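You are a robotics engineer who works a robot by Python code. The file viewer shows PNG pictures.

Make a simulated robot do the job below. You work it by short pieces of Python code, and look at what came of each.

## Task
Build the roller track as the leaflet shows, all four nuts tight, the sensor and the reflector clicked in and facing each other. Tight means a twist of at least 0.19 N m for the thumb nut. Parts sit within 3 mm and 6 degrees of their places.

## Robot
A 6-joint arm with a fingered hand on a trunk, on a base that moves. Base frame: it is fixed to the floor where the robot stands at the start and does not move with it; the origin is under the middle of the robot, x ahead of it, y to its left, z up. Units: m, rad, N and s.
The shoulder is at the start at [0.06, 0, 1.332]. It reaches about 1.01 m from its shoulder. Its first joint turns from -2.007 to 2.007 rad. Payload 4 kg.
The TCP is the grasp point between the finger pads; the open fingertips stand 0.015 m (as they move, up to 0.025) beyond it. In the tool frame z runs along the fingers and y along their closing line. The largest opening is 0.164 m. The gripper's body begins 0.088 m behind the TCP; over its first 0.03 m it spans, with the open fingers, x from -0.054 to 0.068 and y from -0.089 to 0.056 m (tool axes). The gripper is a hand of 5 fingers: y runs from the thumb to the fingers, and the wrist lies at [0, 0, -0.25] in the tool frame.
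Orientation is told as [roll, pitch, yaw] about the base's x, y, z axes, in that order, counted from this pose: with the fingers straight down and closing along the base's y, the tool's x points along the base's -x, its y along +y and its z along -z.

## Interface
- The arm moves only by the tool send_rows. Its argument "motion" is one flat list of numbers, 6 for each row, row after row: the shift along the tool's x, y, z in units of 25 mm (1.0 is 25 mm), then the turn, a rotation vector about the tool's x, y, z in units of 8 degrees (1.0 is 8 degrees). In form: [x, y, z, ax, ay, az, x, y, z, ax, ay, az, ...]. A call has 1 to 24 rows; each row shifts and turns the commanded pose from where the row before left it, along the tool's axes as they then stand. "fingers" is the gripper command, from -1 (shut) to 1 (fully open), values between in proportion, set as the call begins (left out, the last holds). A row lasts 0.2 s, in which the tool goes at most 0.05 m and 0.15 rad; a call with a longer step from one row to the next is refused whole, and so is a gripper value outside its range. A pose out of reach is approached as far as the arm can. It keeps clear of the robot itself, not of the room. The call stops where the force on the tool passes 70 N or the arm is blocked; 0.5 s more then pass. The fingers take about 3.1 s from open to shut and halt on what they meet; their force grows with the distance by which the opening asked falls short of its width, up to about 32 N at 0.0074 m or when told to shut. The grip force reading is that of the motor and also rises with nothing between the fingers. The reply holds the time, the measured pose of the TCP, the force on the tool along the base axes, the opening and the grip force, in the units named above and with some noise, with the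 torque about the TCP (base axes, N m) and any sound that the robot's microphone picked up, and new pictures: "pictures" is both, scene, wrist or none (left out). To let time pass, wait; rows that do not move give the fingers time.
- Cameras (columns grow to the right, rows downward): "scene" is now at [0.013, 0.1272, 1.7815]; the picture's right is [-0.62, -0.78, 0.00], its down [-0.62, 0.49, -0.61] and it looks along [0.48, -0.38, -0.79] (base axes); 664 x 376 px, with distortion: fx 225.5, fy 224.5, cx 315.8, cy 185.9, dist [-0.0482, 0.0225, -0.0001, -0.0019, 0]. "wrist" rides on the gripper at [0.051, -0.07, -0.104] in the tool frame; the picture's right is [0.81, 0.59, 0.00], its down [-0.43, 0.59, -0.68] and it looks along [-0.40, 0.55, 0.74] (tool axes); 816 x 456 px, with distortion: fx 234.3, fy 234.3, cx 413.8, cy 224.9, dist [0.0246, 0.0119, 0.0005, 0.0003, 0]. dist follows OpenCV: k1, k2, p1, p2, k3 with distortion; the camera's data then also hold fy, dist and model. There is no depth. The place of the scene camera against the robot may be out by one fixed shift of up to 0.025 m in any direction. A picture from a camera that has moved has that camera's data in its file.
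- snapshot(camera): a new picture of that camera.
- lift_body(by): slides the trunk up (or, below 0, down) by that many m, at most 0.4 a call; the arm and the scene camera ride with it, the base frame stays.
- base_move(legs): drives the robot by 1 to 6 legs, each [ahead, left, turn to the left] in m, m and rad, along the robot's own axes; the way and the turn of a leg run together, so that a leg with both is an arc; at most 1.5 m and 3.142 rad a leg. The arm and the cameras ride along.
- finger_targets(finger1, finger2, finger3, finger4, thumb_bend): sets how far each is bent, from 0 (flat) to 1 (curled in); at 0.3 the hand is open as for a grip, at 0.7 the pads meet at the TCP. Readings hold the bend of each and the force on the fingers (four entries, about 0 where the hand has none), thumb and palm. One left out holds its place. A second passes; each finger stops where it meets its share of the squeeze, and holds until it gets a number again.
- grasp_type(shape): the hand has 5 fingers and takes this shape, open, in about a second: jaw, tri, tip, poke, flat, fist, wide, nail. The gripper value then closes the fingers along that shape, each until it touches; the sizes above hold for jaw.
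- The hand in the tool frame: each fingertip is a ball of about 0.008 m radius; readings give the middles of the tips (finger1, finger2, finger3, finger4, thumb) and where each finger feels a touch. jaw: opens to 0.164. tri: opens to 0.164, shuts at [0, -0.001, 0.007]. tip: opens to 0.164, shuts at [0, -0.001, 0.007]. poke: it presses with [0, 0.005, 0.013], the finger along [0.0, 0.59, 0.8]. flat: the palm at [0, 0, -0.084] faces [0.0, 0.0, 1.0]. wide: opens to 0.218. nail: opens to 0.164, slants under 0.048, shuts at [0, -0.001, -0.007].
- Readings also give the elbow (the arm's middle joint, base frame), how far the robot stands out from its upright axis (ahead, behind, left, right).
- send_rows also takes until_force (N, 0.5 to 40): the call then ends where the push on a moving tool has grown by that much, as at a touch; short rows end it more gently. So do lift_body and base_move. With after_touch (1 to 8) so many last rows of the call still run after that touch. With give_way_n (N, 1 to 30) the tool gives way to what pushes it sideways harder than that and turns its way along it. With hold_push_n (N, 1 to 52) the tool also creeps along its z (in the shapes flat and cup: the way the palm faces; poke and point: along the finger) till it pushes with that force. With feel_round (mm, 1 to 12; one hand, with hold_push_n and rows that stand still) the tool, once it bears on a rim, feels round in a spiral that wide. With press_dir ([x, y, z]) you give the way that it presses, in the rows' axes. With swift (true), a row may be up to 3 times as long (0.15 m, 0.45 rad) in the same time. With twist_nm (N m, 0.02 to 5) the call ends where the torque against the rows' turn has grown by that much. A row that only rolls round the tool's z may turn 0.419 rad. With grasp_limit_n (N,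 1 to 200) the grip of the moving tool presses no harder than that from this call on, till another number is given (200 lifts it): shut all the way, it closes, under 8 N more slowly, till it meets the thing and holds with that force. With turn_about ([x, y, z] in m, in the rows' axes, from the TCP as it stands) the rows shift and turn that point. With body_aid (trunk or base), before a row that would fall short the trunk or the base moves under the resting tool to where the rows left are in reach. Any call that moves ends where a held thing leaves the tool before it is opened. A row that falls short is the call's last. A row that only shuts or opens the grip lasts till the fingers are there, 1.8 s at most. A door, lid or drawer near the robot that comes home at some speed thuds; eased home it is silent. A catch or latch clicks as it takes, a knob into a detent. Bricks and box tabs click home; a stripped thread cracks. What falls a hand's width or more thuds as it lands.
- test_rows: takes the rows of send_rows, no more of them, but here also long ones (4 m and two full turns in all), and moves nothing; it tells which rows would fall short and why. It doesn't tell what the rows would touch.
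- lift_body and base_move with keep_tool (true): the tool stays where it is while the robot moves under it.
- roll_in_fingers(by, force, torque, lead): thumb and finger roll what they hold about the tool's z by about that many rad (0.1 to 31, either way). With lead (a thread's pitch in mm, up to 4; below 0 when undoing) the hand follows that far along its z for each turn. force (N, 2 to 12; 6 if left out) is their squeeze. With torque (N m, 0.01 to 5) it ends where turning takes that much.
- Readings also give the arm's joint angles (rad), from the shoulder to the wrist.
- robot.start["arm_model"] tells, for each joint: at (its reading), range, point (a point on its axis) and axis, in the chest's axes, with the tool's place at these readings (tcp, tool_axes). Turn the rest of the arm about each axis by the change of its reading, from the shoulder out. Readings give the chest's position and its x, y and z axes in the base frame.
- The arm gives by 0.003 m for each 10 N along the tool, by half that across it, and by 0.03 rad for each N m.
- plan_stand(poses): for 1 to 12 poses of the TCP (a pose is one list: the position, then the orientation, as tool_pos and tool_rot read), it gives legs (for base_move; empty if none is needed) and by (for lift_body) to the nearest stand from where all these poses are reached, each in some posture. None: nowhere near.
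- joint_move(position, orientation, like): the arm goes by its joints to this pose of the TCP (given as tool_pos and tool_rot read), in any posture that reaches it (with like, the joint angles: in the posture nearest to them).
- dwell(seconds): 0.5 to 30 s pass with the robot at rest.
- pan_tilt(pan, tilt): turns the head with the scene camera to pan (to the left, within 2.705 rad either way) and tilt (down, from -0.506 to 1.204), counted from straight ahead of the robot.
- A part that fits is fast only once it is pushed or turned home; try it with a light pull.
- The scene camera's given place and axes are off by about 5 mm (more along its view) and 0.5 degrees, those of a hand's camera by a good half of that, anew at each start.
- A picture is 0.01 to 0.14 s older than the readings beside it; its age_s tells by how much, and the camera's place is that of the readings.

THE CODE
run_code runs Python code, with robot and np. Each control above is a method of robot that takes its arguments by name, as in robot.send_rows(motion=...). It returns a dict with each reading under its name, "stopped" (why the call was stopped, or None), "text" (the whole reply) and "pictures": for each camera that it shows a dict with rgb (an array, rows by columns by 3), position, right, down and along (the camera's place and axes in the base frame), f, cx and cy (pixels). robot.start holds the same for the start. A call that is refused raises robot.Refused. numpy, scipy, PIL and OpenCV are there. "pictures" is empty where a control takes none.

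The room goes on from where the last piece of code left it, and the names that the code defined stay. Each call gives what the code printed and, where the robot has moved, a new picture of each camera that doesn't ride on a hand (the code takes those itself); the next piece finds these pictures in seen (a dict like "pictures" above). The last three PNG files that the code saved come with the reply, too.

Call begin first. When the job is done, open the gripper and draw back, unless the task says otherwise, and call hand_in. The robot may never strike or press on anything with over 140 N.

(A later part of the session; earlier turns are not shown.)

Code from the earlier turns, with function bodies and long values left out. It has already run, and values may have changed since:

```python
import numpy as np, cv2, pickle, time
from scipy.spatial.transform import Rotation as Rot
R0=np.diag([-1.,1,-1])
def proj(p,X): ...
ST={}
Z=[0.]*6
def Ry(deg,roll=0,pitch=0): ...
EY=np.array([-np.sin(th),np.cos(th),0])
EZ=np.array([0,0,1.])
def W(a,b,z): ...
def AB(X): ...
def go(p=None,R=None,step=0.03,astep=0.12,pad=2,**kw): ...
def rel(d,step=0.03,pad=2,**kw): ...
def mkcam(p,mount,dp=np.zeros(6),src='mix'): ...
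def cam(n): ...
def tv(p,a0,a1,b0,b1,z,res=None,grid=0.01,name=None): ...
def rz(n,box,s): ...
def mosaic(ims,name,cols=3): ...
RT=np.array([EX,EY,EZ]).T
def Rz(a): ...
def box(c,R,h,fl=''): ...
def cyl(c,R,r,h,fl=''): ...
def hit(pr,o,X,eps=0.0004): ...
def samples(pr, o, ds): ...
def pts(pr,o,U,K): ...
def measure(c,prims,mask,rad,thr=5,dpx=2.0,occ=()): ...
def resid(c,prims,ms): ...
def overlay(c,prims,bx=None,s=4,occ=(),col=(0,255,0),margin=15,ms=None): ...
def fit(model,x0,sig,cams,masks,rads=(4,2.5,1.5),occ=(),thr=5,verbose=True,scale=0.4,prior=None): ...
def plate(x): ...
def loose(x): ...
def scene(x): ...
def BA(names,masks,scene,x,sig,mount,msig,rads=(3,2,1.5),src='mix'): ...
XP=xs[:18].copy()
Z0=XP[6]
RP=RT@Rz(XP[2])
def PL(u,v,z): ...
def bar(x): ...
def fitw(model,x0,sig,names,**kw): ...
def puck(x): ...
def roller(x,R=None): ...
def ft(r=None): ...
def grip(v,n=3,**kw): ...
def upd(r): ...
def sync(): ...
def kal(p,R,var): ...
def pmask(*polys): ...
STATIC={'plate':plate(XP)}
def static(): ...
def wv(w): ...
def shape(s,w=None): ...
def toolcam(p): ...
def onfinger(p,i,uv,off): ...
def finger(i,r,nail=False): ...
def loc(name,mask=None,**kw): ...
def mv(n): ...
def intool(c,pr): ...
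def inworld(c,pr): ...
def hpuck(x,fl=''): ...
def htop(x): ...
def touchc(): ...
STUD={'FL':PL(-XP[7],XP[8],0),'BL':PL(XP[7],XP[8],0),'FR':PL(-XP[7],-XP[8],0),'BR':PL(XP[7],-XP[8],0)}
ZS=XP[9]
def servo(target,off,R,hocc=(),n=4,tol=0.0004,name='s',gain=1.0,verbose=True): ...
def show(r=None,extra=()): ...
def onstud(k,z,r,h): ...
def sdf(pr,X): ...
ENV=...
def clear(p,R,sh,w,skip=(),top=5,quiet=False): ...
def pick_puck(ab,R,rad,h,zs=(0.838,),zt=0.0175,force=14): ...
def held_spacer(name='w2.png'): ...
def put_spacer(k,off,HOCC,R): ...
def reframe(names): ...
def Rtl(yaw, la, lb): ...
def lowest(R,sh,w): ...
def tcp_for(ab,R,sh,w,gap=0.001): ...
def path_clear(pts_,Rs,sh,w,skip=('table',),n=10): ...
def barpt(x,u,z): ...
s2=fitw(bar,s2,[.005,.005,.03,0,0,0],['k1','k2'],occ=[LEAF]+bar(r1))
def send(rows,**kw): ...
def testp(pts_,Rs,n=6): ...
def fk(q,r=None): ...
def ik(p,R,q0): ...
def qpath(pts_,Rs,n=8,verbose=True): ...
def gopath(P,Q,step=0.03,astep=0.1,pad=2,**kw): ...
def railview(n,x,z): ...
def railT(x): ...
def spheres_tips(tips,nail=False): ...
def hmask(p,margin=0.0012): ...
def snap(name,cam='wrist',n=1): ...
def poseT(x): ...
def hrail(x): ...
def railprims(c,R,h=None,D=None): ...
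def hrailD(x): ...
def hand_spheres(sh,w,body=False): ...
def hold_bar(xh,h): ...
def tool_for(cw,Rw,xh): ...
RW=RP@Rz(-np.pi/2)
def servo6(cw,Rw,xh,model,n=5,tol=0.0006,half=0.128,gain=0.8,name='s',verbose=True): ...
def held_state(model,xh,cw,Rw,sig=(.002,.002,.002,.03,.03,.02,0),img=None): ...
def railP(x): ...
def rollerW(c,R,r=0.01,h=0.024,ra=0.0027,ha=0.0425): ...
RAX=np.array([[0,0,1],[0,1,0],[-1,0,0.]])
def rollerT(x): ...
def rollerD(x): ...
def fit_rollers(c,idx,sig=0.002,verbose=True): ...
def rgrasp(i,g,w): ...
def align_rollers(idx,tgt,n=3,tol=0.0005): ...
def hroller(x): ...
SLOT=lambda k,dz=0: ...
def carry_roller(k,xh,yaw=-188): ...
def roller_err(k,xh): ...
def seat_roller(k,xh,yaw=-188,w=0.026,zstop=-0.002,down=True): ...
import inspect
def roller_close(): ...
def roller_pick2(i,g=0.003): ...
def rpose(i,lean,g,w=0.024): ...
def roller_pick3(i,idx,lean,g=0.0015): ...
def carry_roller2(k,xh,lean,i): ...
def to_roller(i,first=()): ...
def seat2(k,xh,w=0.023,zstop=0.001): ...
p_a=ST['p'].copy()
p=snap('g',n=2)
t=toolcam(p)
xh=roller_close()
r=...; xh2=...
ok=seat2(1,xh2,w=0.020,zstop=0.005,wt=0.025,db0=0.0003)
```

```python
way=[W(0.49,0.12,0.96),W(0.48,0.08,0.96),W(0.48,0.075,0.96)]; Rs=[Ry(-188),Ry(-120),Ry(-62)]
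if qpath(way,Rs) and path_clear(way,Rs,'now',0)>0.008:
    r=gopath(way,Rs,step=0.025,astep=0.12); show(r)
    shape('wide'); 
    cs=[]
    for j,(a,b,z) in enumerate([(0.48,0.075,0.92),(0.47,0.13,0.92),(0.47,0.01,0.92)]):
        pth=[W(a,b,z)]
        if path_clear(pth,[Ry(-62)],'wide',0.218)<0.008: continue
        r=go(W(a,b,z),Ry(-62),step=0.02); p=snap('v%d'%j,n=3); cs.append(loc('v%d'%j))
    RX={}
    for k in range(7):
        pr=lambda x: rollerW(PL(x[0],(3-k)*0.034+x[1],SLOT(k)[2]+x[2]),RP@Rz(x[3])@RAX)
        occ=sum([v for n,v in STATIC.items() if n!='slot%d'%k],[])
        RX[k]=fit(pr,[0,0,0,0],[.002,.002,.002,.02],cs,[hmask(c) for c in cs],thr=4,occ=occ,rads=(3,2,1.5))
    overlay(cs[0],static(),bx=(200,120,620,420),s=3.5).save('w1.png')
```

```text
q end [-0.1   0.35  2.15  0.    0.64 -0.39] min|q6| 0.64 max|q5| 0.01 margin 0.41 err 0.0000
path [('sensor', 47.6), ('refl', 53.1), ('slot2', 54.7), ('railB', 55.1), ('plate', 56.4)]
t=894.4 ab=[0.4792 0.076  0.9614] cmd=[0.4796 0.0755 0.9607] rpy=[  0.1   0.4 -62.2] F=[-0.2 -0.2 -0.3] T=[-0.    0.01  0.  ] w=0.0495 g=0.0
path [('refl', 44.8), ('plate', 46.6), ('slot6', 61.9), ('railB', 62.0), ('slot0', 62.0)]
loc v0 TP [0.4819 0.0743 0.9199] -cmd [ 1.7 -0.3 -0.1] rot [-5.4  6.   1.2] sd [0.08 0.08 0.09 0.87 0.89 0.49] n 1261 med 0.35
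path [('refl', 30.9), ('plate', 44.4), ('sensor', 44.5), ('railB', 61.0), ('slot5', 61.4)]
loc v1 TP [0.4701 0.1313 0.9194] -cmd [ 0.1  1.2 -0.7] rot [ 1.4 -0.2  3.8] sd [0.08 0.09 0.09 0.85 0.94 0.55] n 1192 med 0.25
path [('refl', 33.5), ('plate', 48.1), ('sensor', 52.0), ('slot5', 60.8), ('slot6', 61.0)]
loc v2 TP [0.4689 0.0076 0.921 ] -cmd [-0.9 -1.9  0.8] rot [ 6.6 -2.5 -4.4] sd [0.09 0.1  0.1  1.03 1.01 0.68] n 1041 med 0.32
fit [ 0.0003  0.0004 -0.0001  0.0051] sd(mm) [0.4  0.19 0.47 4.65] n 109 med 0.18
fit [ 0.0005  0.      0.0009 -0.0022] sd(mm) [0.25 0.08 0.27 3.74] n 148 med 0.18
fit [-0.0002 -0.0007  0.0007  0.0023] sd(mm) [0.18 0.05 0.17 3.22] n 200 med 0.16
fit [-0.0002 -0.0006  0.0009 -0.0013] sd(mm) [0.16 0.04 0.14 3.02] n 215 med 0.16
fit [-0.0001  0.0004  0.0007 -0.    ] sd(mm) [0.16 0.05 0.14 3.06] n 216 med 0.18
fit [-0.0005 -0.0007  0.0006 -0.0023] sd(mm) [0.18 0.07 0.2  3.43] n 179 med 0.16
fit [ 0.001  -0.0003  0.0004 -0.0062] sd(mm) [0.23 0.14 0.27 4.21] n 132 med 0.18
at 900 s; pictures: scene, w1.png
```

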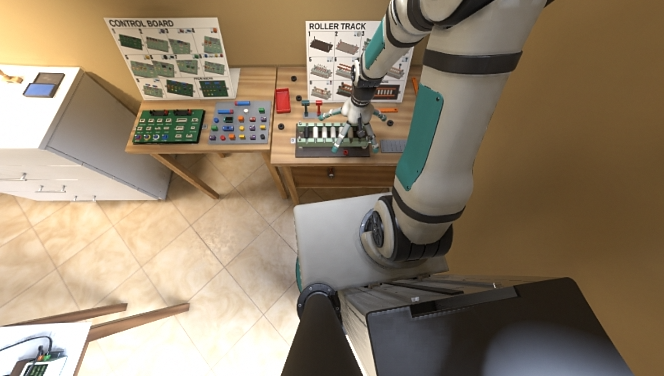

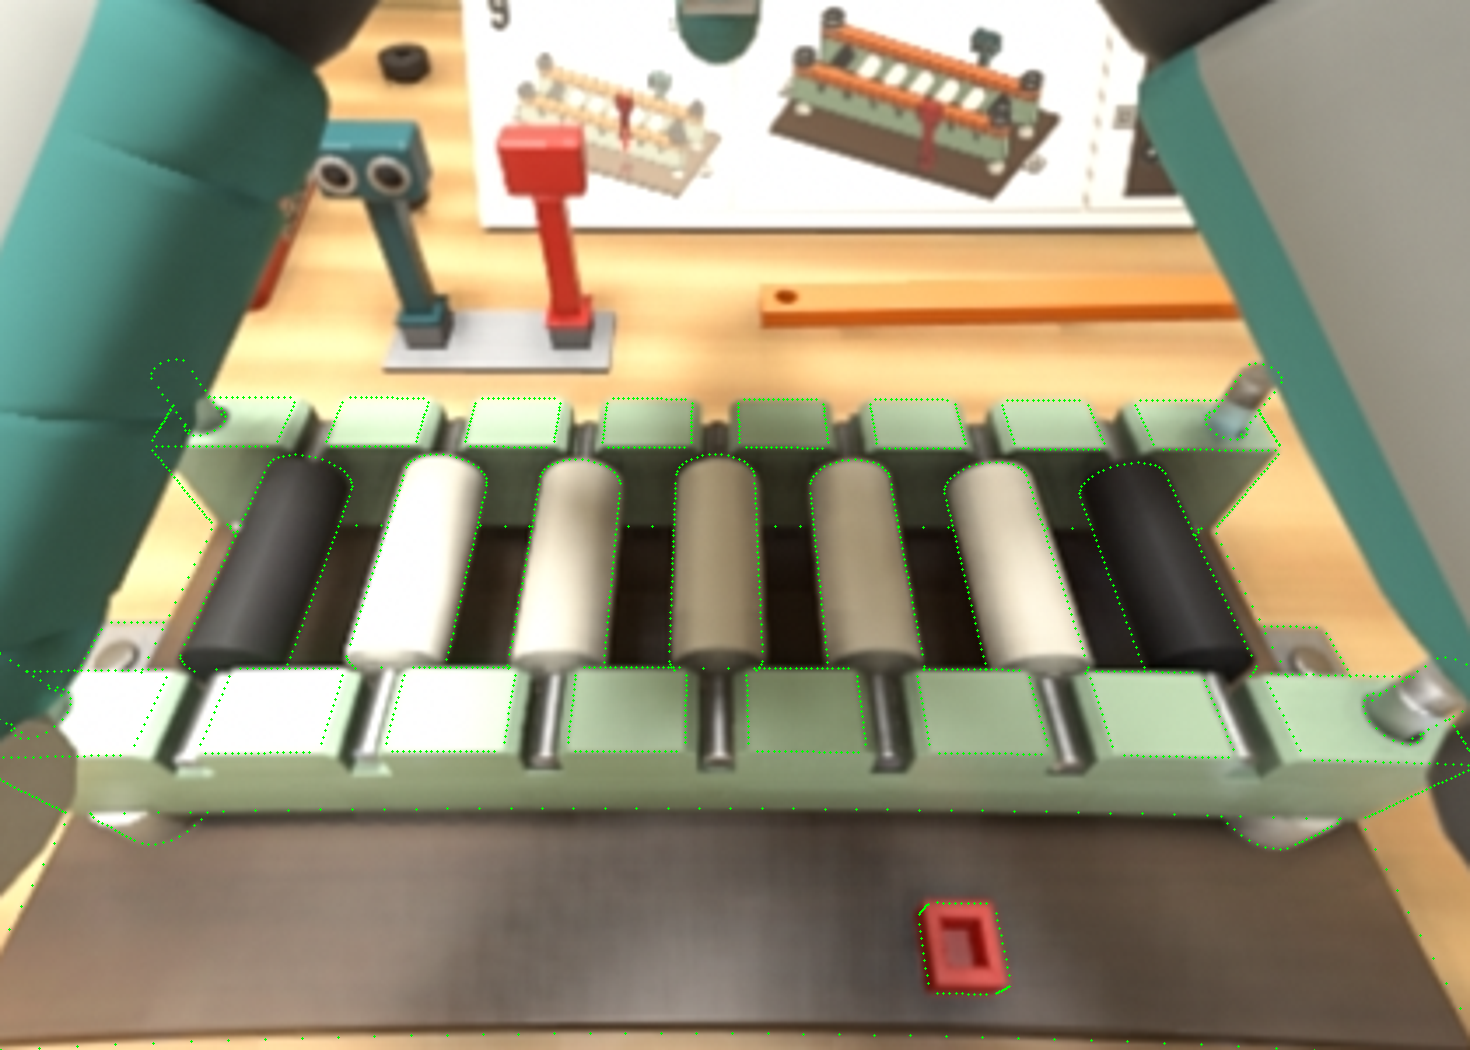

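```python
for k in range(7):
    STATIC['slot%d'%k]=rollerW(PL(RX[k][0],(3-k)*0.034+RX[k][1],SLOT(k)[2]+RX[k][2]),RP@Rz(RX[k][3])@RAX)
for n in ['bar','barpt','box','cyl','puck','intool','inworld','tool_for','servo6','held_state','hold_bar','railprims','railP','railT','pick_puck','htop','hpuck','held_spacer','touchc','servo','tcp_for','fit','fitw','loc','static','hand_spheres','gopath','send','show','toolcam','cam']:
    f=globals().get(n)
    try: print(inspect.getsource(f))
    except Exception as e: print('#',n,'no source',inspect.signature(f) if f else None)
print(ENV['s1'],ENV['s2'],s2, globals().get('s1'))
```

```text
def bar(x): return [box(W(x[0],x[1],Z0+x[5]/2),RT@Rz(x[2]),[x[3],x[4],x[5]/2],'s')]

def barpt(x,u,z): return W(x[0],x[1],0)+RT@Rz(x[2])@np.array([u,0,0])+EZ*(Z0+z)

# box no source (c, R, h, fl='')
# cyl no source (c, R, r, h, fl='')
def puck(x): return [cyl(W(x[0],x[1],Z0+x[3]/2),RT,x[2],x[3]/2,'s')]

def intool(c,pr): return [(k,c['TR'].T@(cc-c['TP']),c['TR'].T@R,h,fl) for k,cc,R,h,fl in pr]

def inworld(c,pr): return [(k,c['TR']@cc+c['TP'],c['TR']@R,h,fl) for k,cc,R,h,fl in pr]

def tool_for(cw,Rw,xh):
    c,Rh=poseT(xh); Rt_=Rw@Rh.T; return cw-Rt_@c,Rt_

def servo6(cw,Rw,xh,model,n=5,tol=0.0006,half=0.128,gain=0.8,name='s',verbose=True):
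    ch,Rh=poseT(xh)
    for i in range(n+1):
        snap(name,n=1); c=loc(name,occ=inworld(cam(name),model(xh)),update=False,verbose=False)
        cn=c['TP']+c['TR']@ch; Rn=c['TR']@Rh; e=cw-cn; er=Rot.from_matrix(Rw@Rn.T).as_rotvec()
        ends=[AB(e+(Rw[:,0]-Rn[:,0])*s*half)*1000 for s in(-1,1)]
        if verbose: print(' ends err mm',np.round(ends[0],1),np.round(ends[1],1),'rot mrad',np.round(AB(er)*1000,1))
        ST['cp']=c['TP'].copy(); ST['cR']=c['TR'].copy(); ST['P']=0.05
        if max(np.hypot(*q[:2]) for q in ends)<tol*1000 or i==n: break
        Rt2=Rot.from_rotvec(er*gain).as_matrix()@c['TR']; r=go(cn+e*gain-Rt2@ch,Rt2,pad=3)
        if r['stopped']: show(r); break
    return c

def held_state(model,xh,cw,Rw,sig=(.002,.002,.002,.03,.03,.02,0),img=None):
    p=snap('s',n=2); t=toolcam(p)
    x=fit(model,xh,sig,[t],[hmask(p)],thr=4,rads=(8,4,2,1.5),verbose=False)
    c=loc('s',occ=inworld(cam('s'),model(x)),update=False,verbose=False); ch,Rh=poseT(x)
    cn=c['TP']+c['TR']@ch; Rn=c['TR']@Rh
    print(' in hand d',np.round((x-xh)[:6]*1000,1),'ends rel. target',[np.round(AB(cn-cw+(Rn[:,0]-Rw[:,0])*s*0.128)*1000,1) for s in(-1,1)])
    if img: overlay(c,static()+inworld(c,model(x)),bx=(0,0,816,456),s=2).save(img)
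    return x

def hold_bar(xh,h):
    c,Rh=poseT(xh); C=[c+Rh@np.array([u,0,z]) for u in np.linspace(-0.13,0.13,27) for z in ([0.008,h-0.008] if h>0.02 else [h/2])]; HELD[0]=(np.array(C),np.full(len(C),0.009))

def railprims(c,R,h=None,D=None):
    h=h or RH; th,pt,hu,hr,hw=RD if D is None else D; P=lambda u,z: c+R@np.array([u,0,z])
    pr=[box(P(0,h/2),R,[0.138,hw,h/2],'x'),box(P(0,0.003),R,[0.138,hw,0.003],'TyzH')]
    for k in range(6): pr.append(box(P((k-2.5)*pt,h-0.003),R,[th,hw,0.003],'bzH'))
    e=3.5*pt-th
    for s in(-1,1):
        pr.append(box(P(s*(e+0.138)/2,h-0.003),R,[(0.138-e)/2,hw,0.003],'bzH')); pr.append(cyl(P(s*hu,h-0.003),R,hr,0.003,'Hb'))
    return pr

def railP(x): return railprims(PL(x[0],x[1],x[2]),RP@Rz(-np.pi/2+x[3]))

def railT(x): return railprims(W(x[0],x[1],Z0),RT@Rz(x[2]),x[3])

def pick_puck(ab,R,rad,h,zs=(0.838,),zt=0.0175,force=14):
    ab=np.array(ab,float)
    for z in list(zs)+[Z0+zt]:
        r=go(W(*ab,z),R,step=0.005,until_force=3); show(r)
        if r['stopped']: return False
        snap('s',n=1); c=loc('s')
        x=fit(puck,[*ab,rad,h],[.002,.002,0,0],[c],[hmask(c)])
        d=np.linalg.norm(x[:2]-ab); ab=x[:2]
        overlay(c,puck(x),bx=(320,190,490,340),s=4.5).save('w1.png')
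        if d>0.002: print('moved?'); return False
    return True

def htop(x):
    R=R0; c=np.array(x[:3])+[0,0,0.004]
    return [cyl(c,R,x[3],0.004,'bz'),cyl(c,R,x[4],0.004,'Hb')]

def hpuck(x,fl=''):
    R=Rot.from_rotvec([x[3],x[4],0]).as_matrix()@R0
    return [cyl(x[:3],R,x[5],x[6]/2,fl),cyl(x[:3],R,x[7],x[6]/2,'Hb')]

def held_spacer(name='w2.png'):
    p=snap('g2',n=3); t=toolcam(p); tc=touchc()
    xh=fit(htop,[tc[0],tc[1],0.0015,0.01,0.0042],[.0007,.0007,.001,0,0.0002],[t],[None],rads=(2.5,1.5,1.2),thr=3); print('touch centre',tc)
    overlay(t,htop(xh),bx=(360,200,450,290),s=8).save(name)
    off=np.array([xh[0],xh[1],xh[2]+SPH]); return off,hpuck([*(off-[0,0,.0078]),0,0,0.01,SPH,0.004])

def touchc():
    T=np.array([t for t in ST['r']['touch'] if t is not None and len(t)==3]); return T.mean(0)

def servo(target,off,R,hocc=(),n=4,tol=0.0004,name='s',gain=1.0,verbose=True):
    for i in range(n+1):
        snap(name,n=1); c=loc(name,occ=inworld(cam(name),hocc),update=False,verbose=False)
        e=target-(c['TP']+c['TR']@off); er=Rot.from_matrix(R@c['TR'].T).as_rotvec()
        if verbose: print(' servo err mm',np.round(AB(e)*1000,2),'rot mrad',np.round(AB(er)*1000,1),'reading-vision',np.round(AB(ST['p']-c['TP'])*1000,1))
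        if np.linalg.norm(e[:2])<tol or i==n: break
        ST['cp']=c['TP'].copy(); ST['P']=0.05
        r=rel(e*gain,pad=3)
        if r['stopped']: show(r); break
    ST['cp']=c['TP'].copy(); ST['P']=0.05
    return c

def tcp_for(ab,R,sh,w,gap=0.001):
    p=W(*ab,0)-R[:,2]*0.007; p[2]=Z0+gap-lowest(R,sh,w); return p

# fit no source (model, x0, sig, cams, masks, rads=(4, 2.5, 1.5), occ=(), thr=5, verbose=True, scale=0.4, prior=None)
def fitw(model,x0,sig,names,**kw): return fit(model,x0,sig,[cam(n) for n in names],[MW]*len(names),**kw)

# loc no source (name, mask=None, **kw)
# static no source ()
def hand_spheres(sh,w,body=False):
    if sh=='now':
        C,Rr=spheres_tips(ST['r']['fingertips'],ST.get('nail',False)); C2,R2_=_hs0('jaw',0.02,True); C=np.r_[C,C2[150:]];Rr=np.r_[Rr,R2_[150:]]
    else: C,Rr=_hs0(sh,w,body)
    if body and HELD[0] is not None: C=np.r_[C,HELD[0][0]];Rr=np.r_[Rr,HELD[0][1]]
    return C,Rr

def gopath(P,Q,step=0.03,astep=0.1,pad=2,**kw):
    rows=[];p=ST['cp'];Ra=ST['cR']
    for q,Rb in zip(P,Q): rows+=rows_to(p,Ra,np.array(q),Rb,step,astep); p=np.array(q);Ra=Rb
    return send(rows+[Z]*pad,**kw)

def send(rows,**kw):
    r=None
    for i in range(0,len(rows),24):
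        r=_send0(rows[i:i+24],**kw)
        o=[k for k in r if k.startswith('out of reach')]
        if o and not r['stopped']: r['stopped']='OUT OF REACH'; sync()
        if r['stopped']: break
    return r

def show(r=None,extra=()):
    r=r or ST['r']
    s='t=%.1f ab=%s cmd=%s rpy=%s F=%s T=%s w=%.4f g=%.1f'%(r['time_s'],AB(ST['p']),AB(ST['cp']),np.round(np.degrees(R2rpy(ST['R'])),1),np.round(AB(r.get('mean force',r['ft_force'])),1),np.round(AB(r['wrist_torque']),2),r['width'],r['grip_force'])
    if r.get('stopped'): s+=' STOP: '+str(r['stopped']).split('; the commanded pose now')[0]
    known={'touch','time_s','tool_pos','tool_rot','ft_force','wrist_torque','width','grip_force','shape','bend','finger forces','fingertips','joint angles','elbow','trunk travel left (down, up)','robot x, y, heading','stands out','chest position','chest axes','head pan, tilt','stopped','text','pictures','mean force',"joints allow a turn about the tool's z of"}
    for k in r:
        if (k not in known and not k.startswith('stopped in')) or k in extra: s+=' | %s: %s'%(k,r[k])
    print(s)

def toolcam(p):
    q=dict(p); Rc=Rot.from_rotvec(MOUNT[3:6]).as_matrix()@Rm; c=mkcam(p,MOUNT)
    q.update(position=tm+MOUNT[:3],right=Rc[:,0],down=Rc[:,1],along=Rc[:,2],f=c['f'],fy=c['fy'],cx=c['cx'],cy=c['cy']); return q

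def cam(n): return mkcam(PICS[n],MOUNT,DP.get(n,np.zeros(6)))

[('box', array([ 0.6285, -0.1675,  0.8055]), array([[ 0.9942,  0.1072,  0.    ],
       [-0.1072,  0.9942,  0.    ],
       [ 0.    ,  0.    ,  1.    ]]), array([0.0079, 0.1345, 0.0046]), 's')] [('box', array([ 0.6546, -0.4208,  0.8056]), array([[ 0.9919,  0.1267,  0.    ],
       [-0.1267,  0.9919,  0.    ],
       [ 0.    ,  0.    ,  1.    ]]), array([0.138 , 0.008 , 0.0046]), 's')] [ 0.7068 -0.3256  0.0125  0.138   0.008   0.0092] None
at 900 s; pictures: none, as the robot has not moved
```

```python
SH=0.0092
def stripprims(c,R,h=None,hr=0.0045,hu=0.128,hw=0.008):
    h=h or SH; P=lambda u,z: c+R@np.array([u,0,z])
    return [box(P(0,h/2),R,[0.138,hw,h/2],'')]+[cyl(P(s*hu,h/2),R,hr,h/2,'Hb') for s in(-1,1)]
def stripT(x): return stripprims(W(x[0],x[1],Z0),RT@Rz(x[2]),*x[3:])
def hstrip(x): return stripprims(*poseT(x),x[6])
cs=[]
for j,(a,b,z) in enumerate([(0.56,-0.04,0.92),(0.57,-0.10,0.905)]):
    if path_clear([W(a,b,z)],[Ry(-62)],'wide',0.218)<0.008: continue
    r=go(W(a,b,z),Ry(-62),step=0.02); p=snap('u%d'%j,n=3); cs.append(loc('u%d'%j))
x1=fit(stripT,[0.6457,-0.0784,-np.pi/2+0.032,SH,0.0045,0.128,0.008],[.003,.004,.02,.001,.0005,.001,.0005],cs,[hmask(c) for c in cs],thr=4,occ=static(),rads=(6,3,2,1.5))
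overlay(cs[-1],stripT(x1)+static(),bx=(100,120,720,420),s=2.8).save('w1.png')
ENV['s1']=stripT(x1)[:1]
for yaw in(-98+1.8,82+1.8):
  for la in (0,-6,-10):
    Rg=Rot.from_rotvec(EY*np.radians(la)).as_matrix()@Ry(yaw); pg=tcp_for(x1[:2],Rg,'tip',0.024); print(yaw,la,AB(pg)); clear(pg,Rg,'tip',0.024)
```

```text
path [('refl', 47.4), ('plate', 59.7), ('railF', 61.5), ('slot4', 62.0), ('slot2', 62.1)]
loc u0 TP [ 0.5577 -0.0384  0.9207] -cmd [-2.   1.4  0.5] rot [-3.  -3.6 -3.7] sd [0.11 0.07 0.17 0.9  1.11 0.55] n 618 med 0.27
path [('plate', 34.7), ('slot6', 46.0), ('railF', 46.7), ('leaf', 49.4), ('refl', 50.8)]
loc u1 TP [ 0.5723 -0.0995  0.9057] -cmd [2.1 0.5 0.7] rot [-2.1 -2.9  4.9] sd [0.12 0.08 0.21 0.96 1.16 0.68] n 359 med 0.27
fit [ 0.646  -0.0815 -1.537   0.0088  0.0042  0.1281  0.008 ] sd(mm) [0.12 0.13 0.7  0.16 0.14 0.21 0.07] n 279 med 0.11
-96.2 0 [ 0.646  -0.0815  0.8169]
clear [('s1', np.float64(0.1)), ('table', np.float64(1.0)), ('leafbase', np.float64(12.2)), ('leaf', np.float64(14.4)), ('nut0', np.float64(21.7))]
-96.2 -6 [ 0.6452 -0.0815  0.819 ]
clear [('s1', np.float64(1.0)), ('table', np.float64(1.0)), ('leafbase', np.float64(15.3)), ('nut0', np.float64(19.7)), ('leaf', np.float64(19.9))]
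-96.2 -10 [ 0.6448 -0.0815  0.8203]
clear [('table', np.float64(1.0)), ('s1', np.float64(2.2)), ('leafbase', np.float64(17.0)), ('nut0', np.float64(18.5)), ('plate', np.float64(22.2))]
83.8 0 [ 0.646  -0.0815  0.8169]
clear [('s1', np.float64(0.1)), ('table', np.float64(1.0)), ('leaf', np.float64(6.3)), ('leafbase', np.float64(8.6)), ('prop', np.float64(28.6))]
83.8 -6 [ 0.6452 -0.0815  0.8186]
clear [('s1', np.float64(0.1)), ('table', np.float64(1.0)), ('leafbase', np.float64(12.0)), ('leaf', np.float64(12.3)), ('plate', np.float64(31.1))]
83.8 -10 [ 0.6448 -0.0815  0.8197]
clear [('s1', np.float64(-0.1)), ('table', np.float64(1.0)), ('leafbase', np.float64(13.9)), ('leaf', np.float64(15.6)), ('plate', np.float64(29.1))]
at 903 s; pictures: scene, w1.png
```

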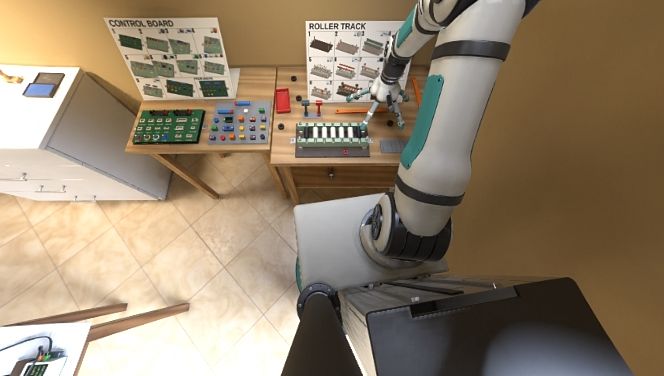

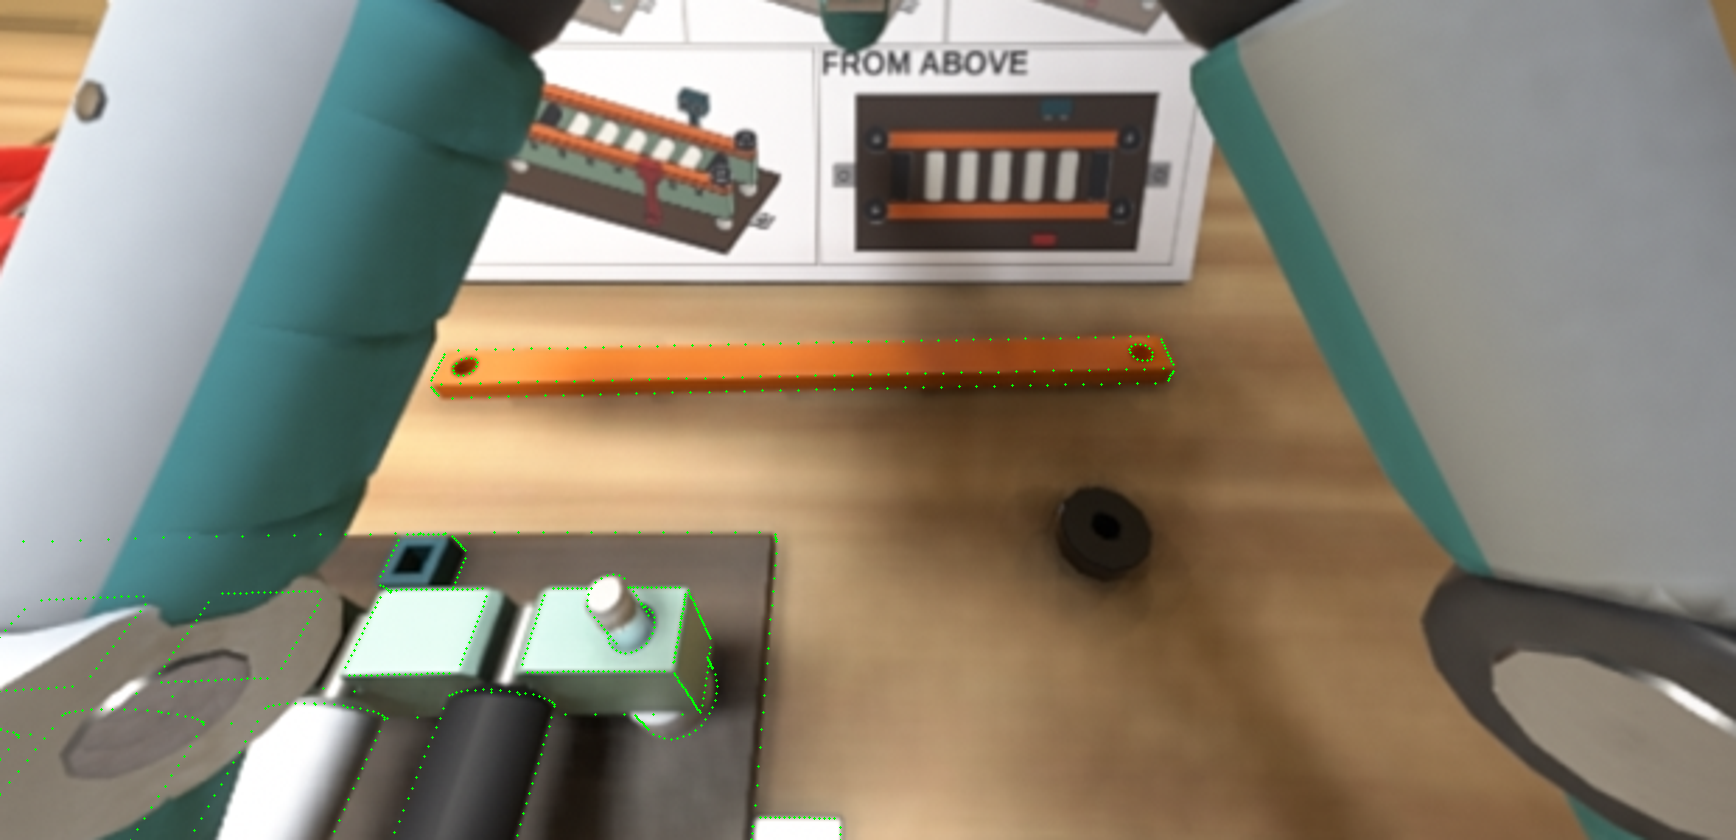

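```python
SH=0.009
r=go(W(0.60,-0.085,0.91),Ry(-96.1),step=0.02); show(r)
shape('tip',0.026); show(ST['r'],['fingertips'])
Rg=Ry(-98+np.degrees(x1[2]+np.pi/2))
def sgrasp(x,Rg,z,w=0.026): return W(x[0],x[1],z)+Rg[:,1]*(0.096*(0.008+w/2))
way=[sgrasp(x1,Rg,0.88),sgrasp(x1,Rg,0.835)]
if qpath(way,[Rg]*2) and path_clear(way,[Rg]*2,'tip',0.026)>0.005:
    r=gopath(way,[Rg]*2,step=0.012); show(r)
    p=snap('s',n=2); c=loc('s',occ=stripT(x1))
    xx=fit(stripT,x1,[.003,.003,.02,0,0,0,0],[c],[hmask(c)],thr=4,rads=(5,3,2,1.5))
    overlay(c,stripT(xx)+static(),bx=(0,0,816,456),s=2).save('w1.png'); print(AB(c['TP']))
```

```text
t=904.5 ab=[ 0.5997 -0.088   0.9096] cmd=[ 0.6    -0.0854  0.9099] rpy=[ -0.3   0.  -96.4] F=[-0.1 -0.1 -0.2] T=[-0.01 -0.    0.  ] w=0.2173 g=0.0
t=911.2 ab=[ 0.5997 -0.0881  0.9096] cmd=[ 0.6    -0.0854  0.9099] rpy=[ -0.2   0.3 -96.3] F=[-0.1 -0.1  0.1] T=[0.   0.04 0.01] w=0.0267 g=0.1 | fingertips: [[0.1132, -0.0365, -0.0113], [0.0113, 0.0165, 0.0075], [-0.0118, 0.0166, 0.0061], [-0.1111, -0.0358, -0.0089], [0.0006, -0.0209, 0.0066]]
q end [ 0.23  0.92  1.55  0.    0.67 -0.12] min|q6| 0.67 max|q5| 0.00 margin 0.68 err 0.0000
path [('s1', 13.3), ('leaf', 21.2), ('leafbase', 21.5), ('nut0', 34.9), ('plate', 35.7)]
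t=913.7 ab=[ 0.646  -0.0828  0.8356] cmd=[ 0.6476 -0.0817  0.8351] rpy=[ -0.2   0.3 -96.3] F=[ 0.   0.  -0.6] T=[ 0.   -0.02 -0.02] w=0.0267 g=0.1
loc s TP [ 0.6457 -0.082   0.8359] -cmd [-1.9 -0.3  0.8] rot [ 2.2  3.  -3.1] sd [0.15 0.29 0.76 1.5  1.49 1.47] n 16 med 0.06
fit [ 0.6457 -0.0815 -1.5377  0.0088  0.0042  0.1281  0.008 ] sd(mm) [0.12 3.   1.07 0.   0.   0.   0.  ] n 64 med 0.08
[ 0.6457 -0.082   0.8359]
at 914 s; pictures: scene, w1.png
```

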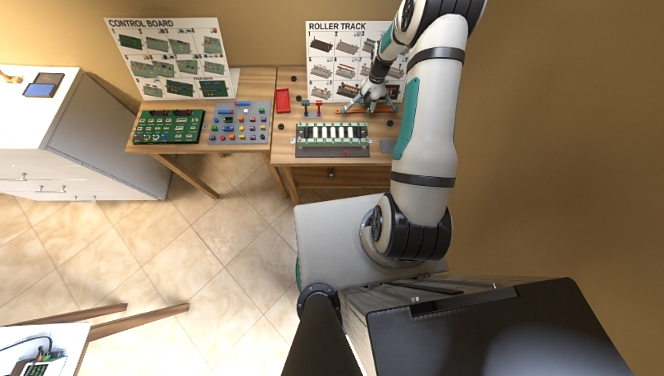

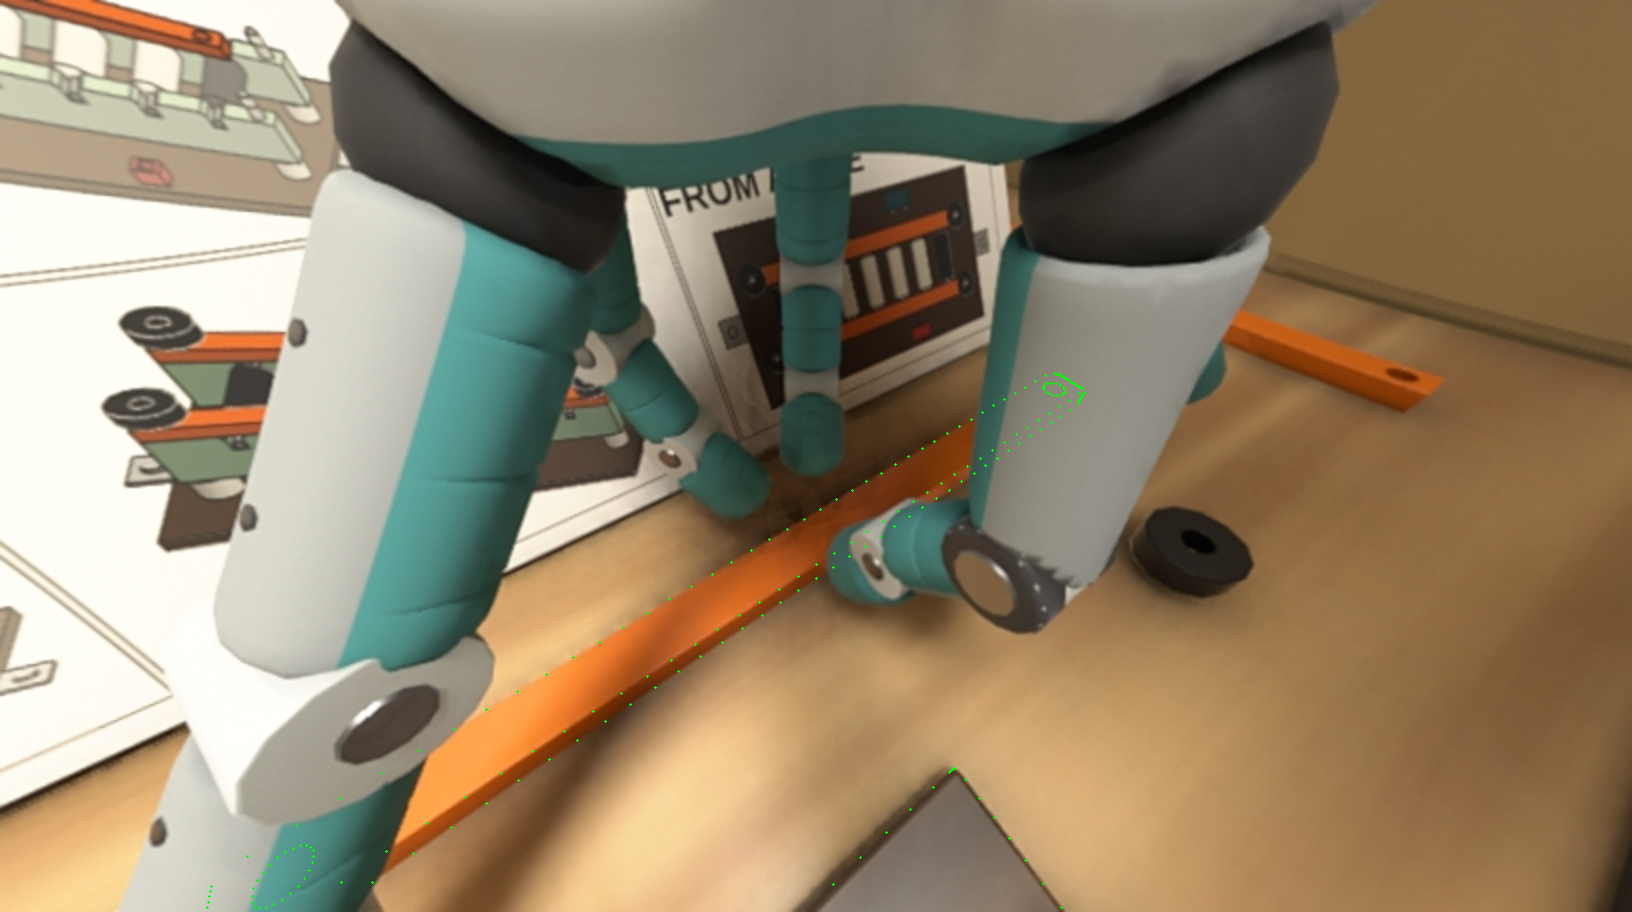

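```python
t=toolcam(p)
for u in (-0.138,-0.128,-0.11,0.11,0.128,0.138):
    print(u,proj(t,np.array([u,-0.0015,0.006])))
ST['cp']=c['TP'].copy(); ST['P']=0.05
r=go(sgrasp(xx,Rg,0.822),Rg,step=0.004,until_force=2.5); show(r)
r=rel(EZ*-0.008,step=0.0008,until_force=2.5); show(r,['finger forces','touch'])
p=snap('s',n=2); c=loc('s',occ=stripT(x1))
xx=fit(stripT,x1,[.003,.003,.02,0,0,0,0],[c],[hmask(c)],thr=4,rads=(5,3,2,1.5))
overlay(c,stripT(xx)+static(),bx=(0,0,816,456),s=2).save('w1.png'); print(AB(c['TP']))
```

```text
-0.138 [268.1765 284.2372]
-0.128 [275.7468 279.8499]
-0.11 [290.1132 271.5165]
0.11 [648.993   61.0386]
0.128 [726.8225  14.4582]
0.138 [784.1681 -20.1109]
t=915.1 ab=[ 0.6483 -0.0812  0.8209] cmd=[ 0.6478 -0.0814  0.8219] rpy=[  0.2   0.1 -95.8] F=[ 0.3 -0.1 -0.5] T=[ 0.02  0.01 -0.05] w=0.0267 g=0.1
t=917.5 ab=[ 0.6489 -0.0817  0.8162] cmd=[ 0.6489 -0.0817  0.8162] rpy=[  0.2   0.1 -95.8] F=[-0.1 -0.3  0.5] T=[-0.02 -0.01  0.03] w=0.0267 g=0.0 STOP: stopped in row 9: the force on the tool changed by as much as was asked | finger forces: [0.0, 0.3, 0.0, 0.0, 0.0, 0.0]
loc s TP [ 0.6487 -0.0825  0.8161] -cmd [-0.1 -0.8 -0. ] rot [-0.1 -0.4 -0.5] sd [0.14 0.31 0.75 1.5  1.5  1.48] n 14 med 0.1
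fit [ 0.6459 -0.0815 -1.5387  0.0088  0.0042  0.1281  0.008 ] sd(mm) [0.12 3.   1.2  0.   0.   0.   0.  ] n 58 med 0.11
[ 0.6487 -0.0825  0.8161]
at 917 s; pictures: scene, w1.png
```

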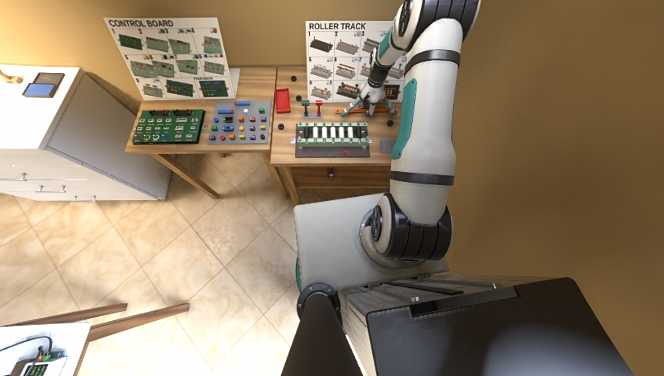

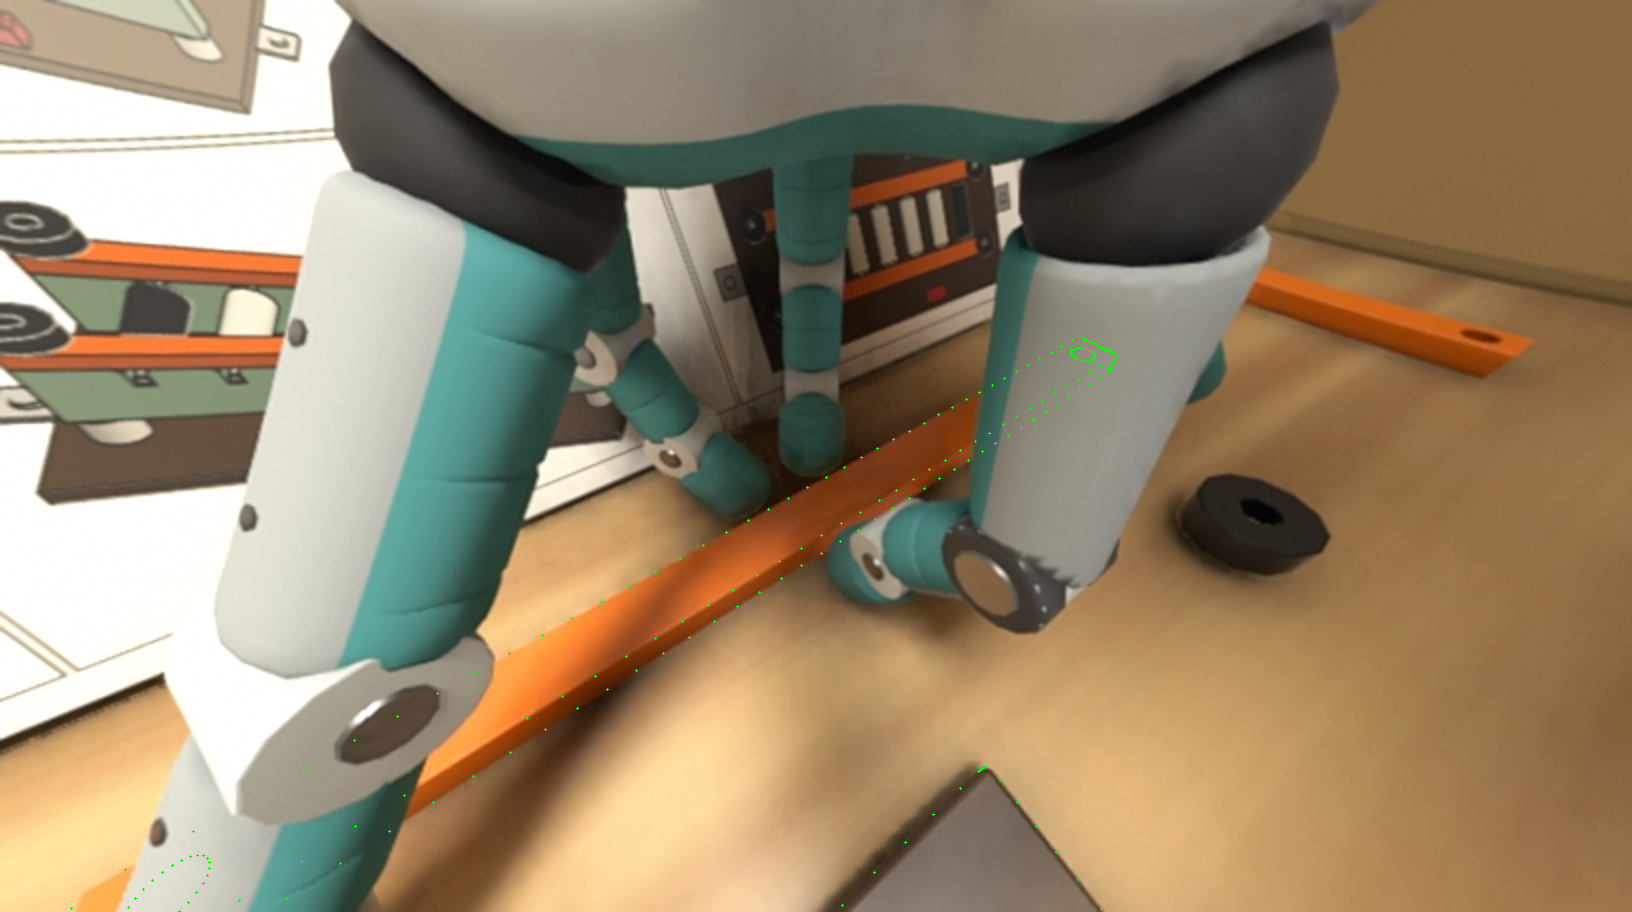

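```python
c_pre=c
r=send([Z]*8,fingers=-1.0,grasp_limit_n=8,hold_push_n=3); sync(); show(r,['finger forces','touch','fingertips'])
r=rel(EZ*0.008,step=0.002,pad=4); show(r,['finger forces','touch'])
p=snap('g',n=2); t=toolcam(p)
cw=W(xx[0],xx[1],Z0); Rw=RT@Rz(xx[2])
x0=np.r_[c_pre['TR'].T@(cw-c_pre['TP']),Rot.from_matrix(c_pre['TR'].T@Rw@R0.T).as_rotvec(),SH]; print(x0)
```

```text
t=920.1 ab=[ 0.6492 -0.0818  0.816 ] cmd=[ 0.6492 -0.0818  0.816 ] rpy=[  0.1   0.1 -95.8] F=[-0.6 -0.2  2.8] T=[-0.04  0.08  0.  ] w=0.0155 g=8.1 | finger forces: [0.0, 4.1, 4.1, 0.1, 11.4, 0.1] | fingertips: [[0.1005, -0.0322, -0.0004], [0.0075, 0.0122, 0.006], [-0.0075, 0.0123, 0.0065], [-0.0995, -0.033, -0.0001], [-0.0008, -0.0153, 0.0066]] | touch: [None, [0.008, 0.0059, 0.0058], [-0.0071, 0.0056, 0.006], None, [-0.0002, -0.0118, 0.0085]]
t=922.0 ab=[ 0.6486 -0.0821  0.8233] cmd=[ 0.6489 -0.082   0.8236] rpy=[  0.2   0.1 -95.8] F=[-0.1 -0.3 -0.2] T=[0.01 0.   0.02] w=0.0153 g=7.6 | finger forces: [0.1, 4.4, 3.9, 0.0, 8.4, 0.0] | touch: [None, [0.0088, 0.0063, 0.0075], [-0.0077, 0.0053, 0.0059], None, [-0.0001, -0.0099, 0.0057]]
[ 0.0011 -0.0028  0.0152  0.0034 -0.0019  0.0058  0.009 ]
at 922 s; pictures: scene
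```

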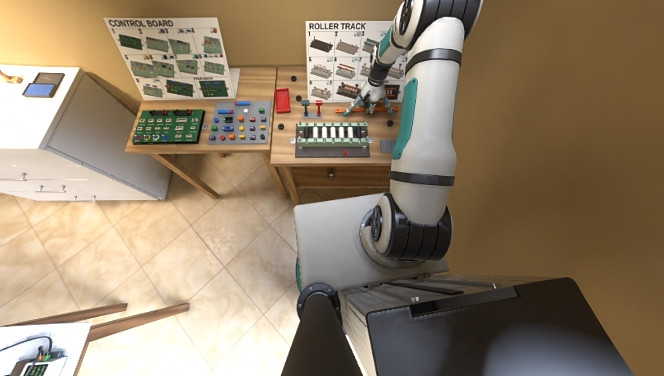

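```python
xh=fit(hstrip,x0,[.001,.002,.002,.1,.03,.02,0],[t],[hmask(p)],thr=4,rads=(6,3,2,1.5))
overlay(t,hstrip(xh),bx=(0,0,816,456),s=2).save('w1.png')
```

```text
fit [ 0.001  -0.0023  0.0148 -0.0019 -0.0146  0.0007  0.009 ] sd(mm) [ 0.74  0.52  0.83 13.72 10.    6.26  0.  ] n 46 med 0.12
at 922 s; pictures: w1.png
```

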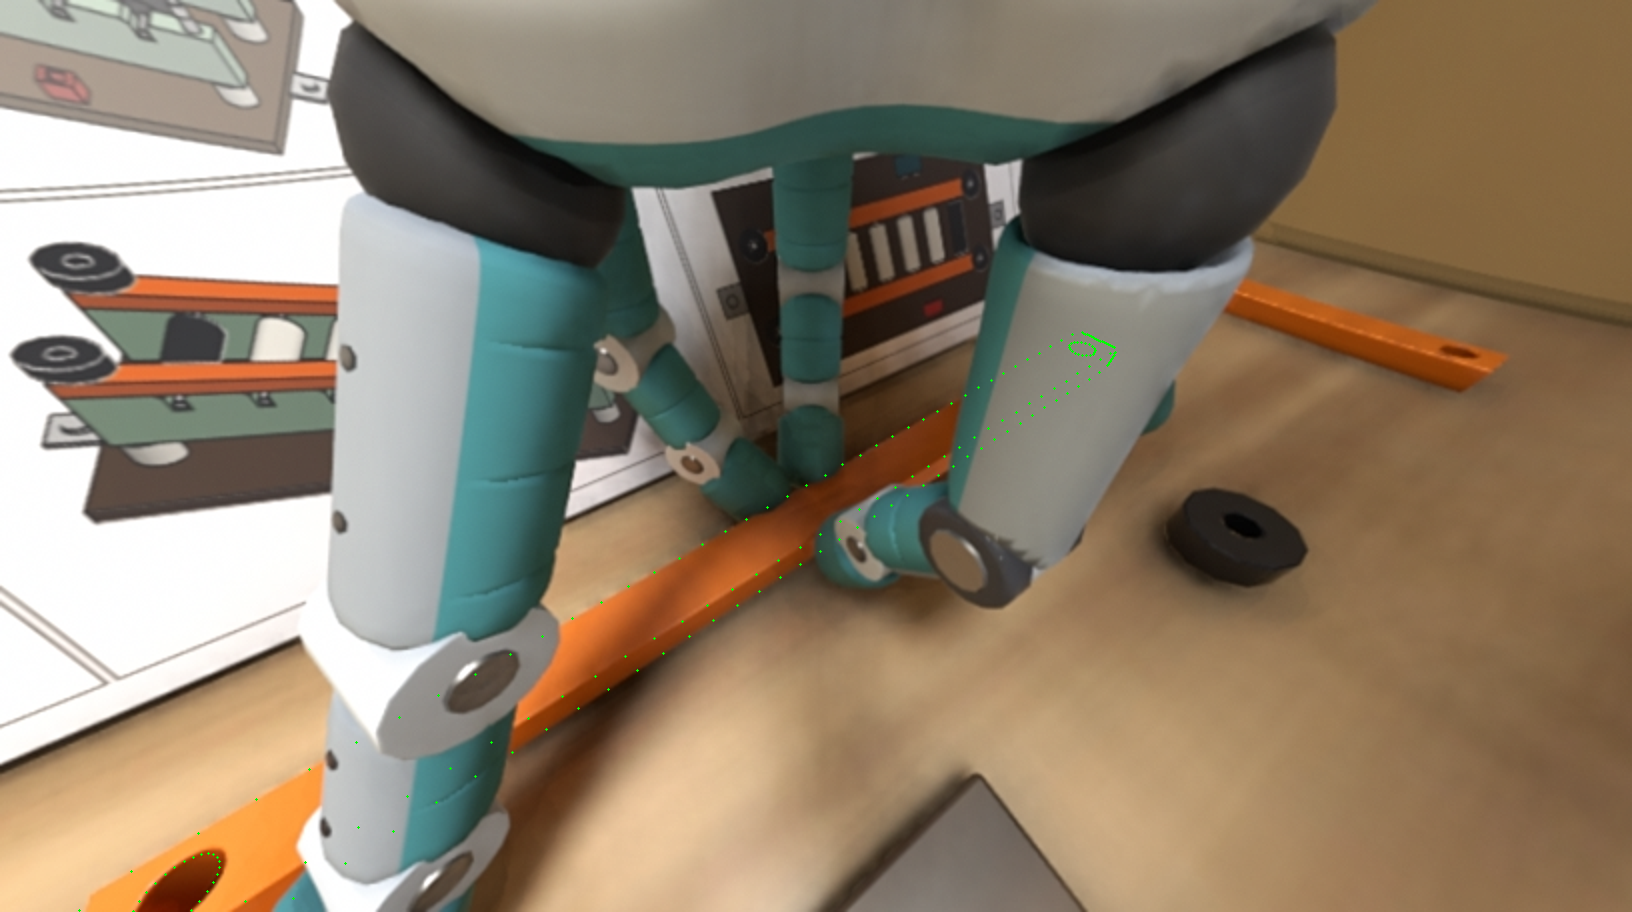

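```python
hold_bar(xh,SH); ENV.pop('s1')
print(STUD, RW)
def strip_over(u,xh,first=()):
    cw=PL(u,0,ZS+0.0055); pt,Rt_=tool_for(cw+EZ*0.006,RW,xh)
    p0=ST['cp'].copy()
    way=[w for w,_ in first]+[np.r_[pt[:2],0.945],pt]; Rs=[q for _,q in first]+[Rt_,Rt_]
    if not(qpath(way,Rs) and path_clear(way,Rs,'now',0)>0.003): return None
    r=gopath(way,Rs,step=0.015,astep=0.06); show(r,['finger forces'])
    if r['stopped']: return None
    p=snap('g',n=3); t=toolcam(p)
    x=fit(hstrip,xh,[.001,.001,.001,.05,.015,.01,0],[t],[hmask(p)],thr=4,rads=(4,2,1.5))
    c=servo6(cw,RW,x,hstrip,n=5,tol=0.0006)
    overlay(c,static()+inworld(c,hstrip(x)),bx=(0,0,816,456),s=2).save('w1.png')
    return x
xh2=strip_over(XP[7],xh,[(W(0.64,-0.082,0.86),ST['cR']),(W(0.60,-0.07,0.945),Ry(-98))])
```

```text
{'FL': array([0.4845, 0.1364, 0.    ]), 'BL': array([0.5558, 0.1266, 0.    ]), 'FR': array([ 0.4498, -0.1174,  0.    ]), 'BR': array([ 0.5211, -0.1272,  0.    ])} [[-0.1355  0.9908  0.    ]
 [-0.9908 -0.1355  0.    ]
 [ 0.      0.      1.    ]]
q end [-0.07  0.58  1.97  0.03  0.59  0.18] min|q6| 0.59 max|q5| 0.03 margin 0.59 err 0.0000
path [('plate', 7.0), ('leaf', 19.4), ('leafbase', 20.6), ('nut0', 23.5), ('railB', 25.2)]
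t=927.6 ab=[0.5353 0.0731 0.9053] cmd=[0.5355 0.0732 0.9055] rpy=[ -0.1   0.6 -97.9] F=[ 0.   0.2 -0.5] T=[ 0.02 -0.01  0.01] w=0.0152 g=7.7 | finger forces: [0.0, 4.7, 3.8, 0.0, 8.7, 0.0]
fit [ 0.0006 -0.0026  0.015   0.0283  0.0032  0.0095  0.009 ] sd(mm) [ 0.71  0.39  0.63 15.03  7.58  4.92  0.  ] n 47 med 0.18
 ends err mm [-1.9  1.4 -5.4] [ 0.8  1.4 -2.7] rot mrad [-10.9 -30.6  10.5]
 ends err mm [ 0.1 -1.  -0.3] [ 0.3 -1.   0.4] rot mrad [-2.7 -9.   0.7]
 ends err mm [-0.8 -0.1 -0.1] [-0.8 -0.1  0.4] rot mrad [-1.8 -2.6  0.1]
 ends err mm [0.2 0.4 0.1] [0.3 0.4 0.6] rot mrad [-2.2 -3.1  0.3]
at 930 s; pictures: scene, w1.png
```

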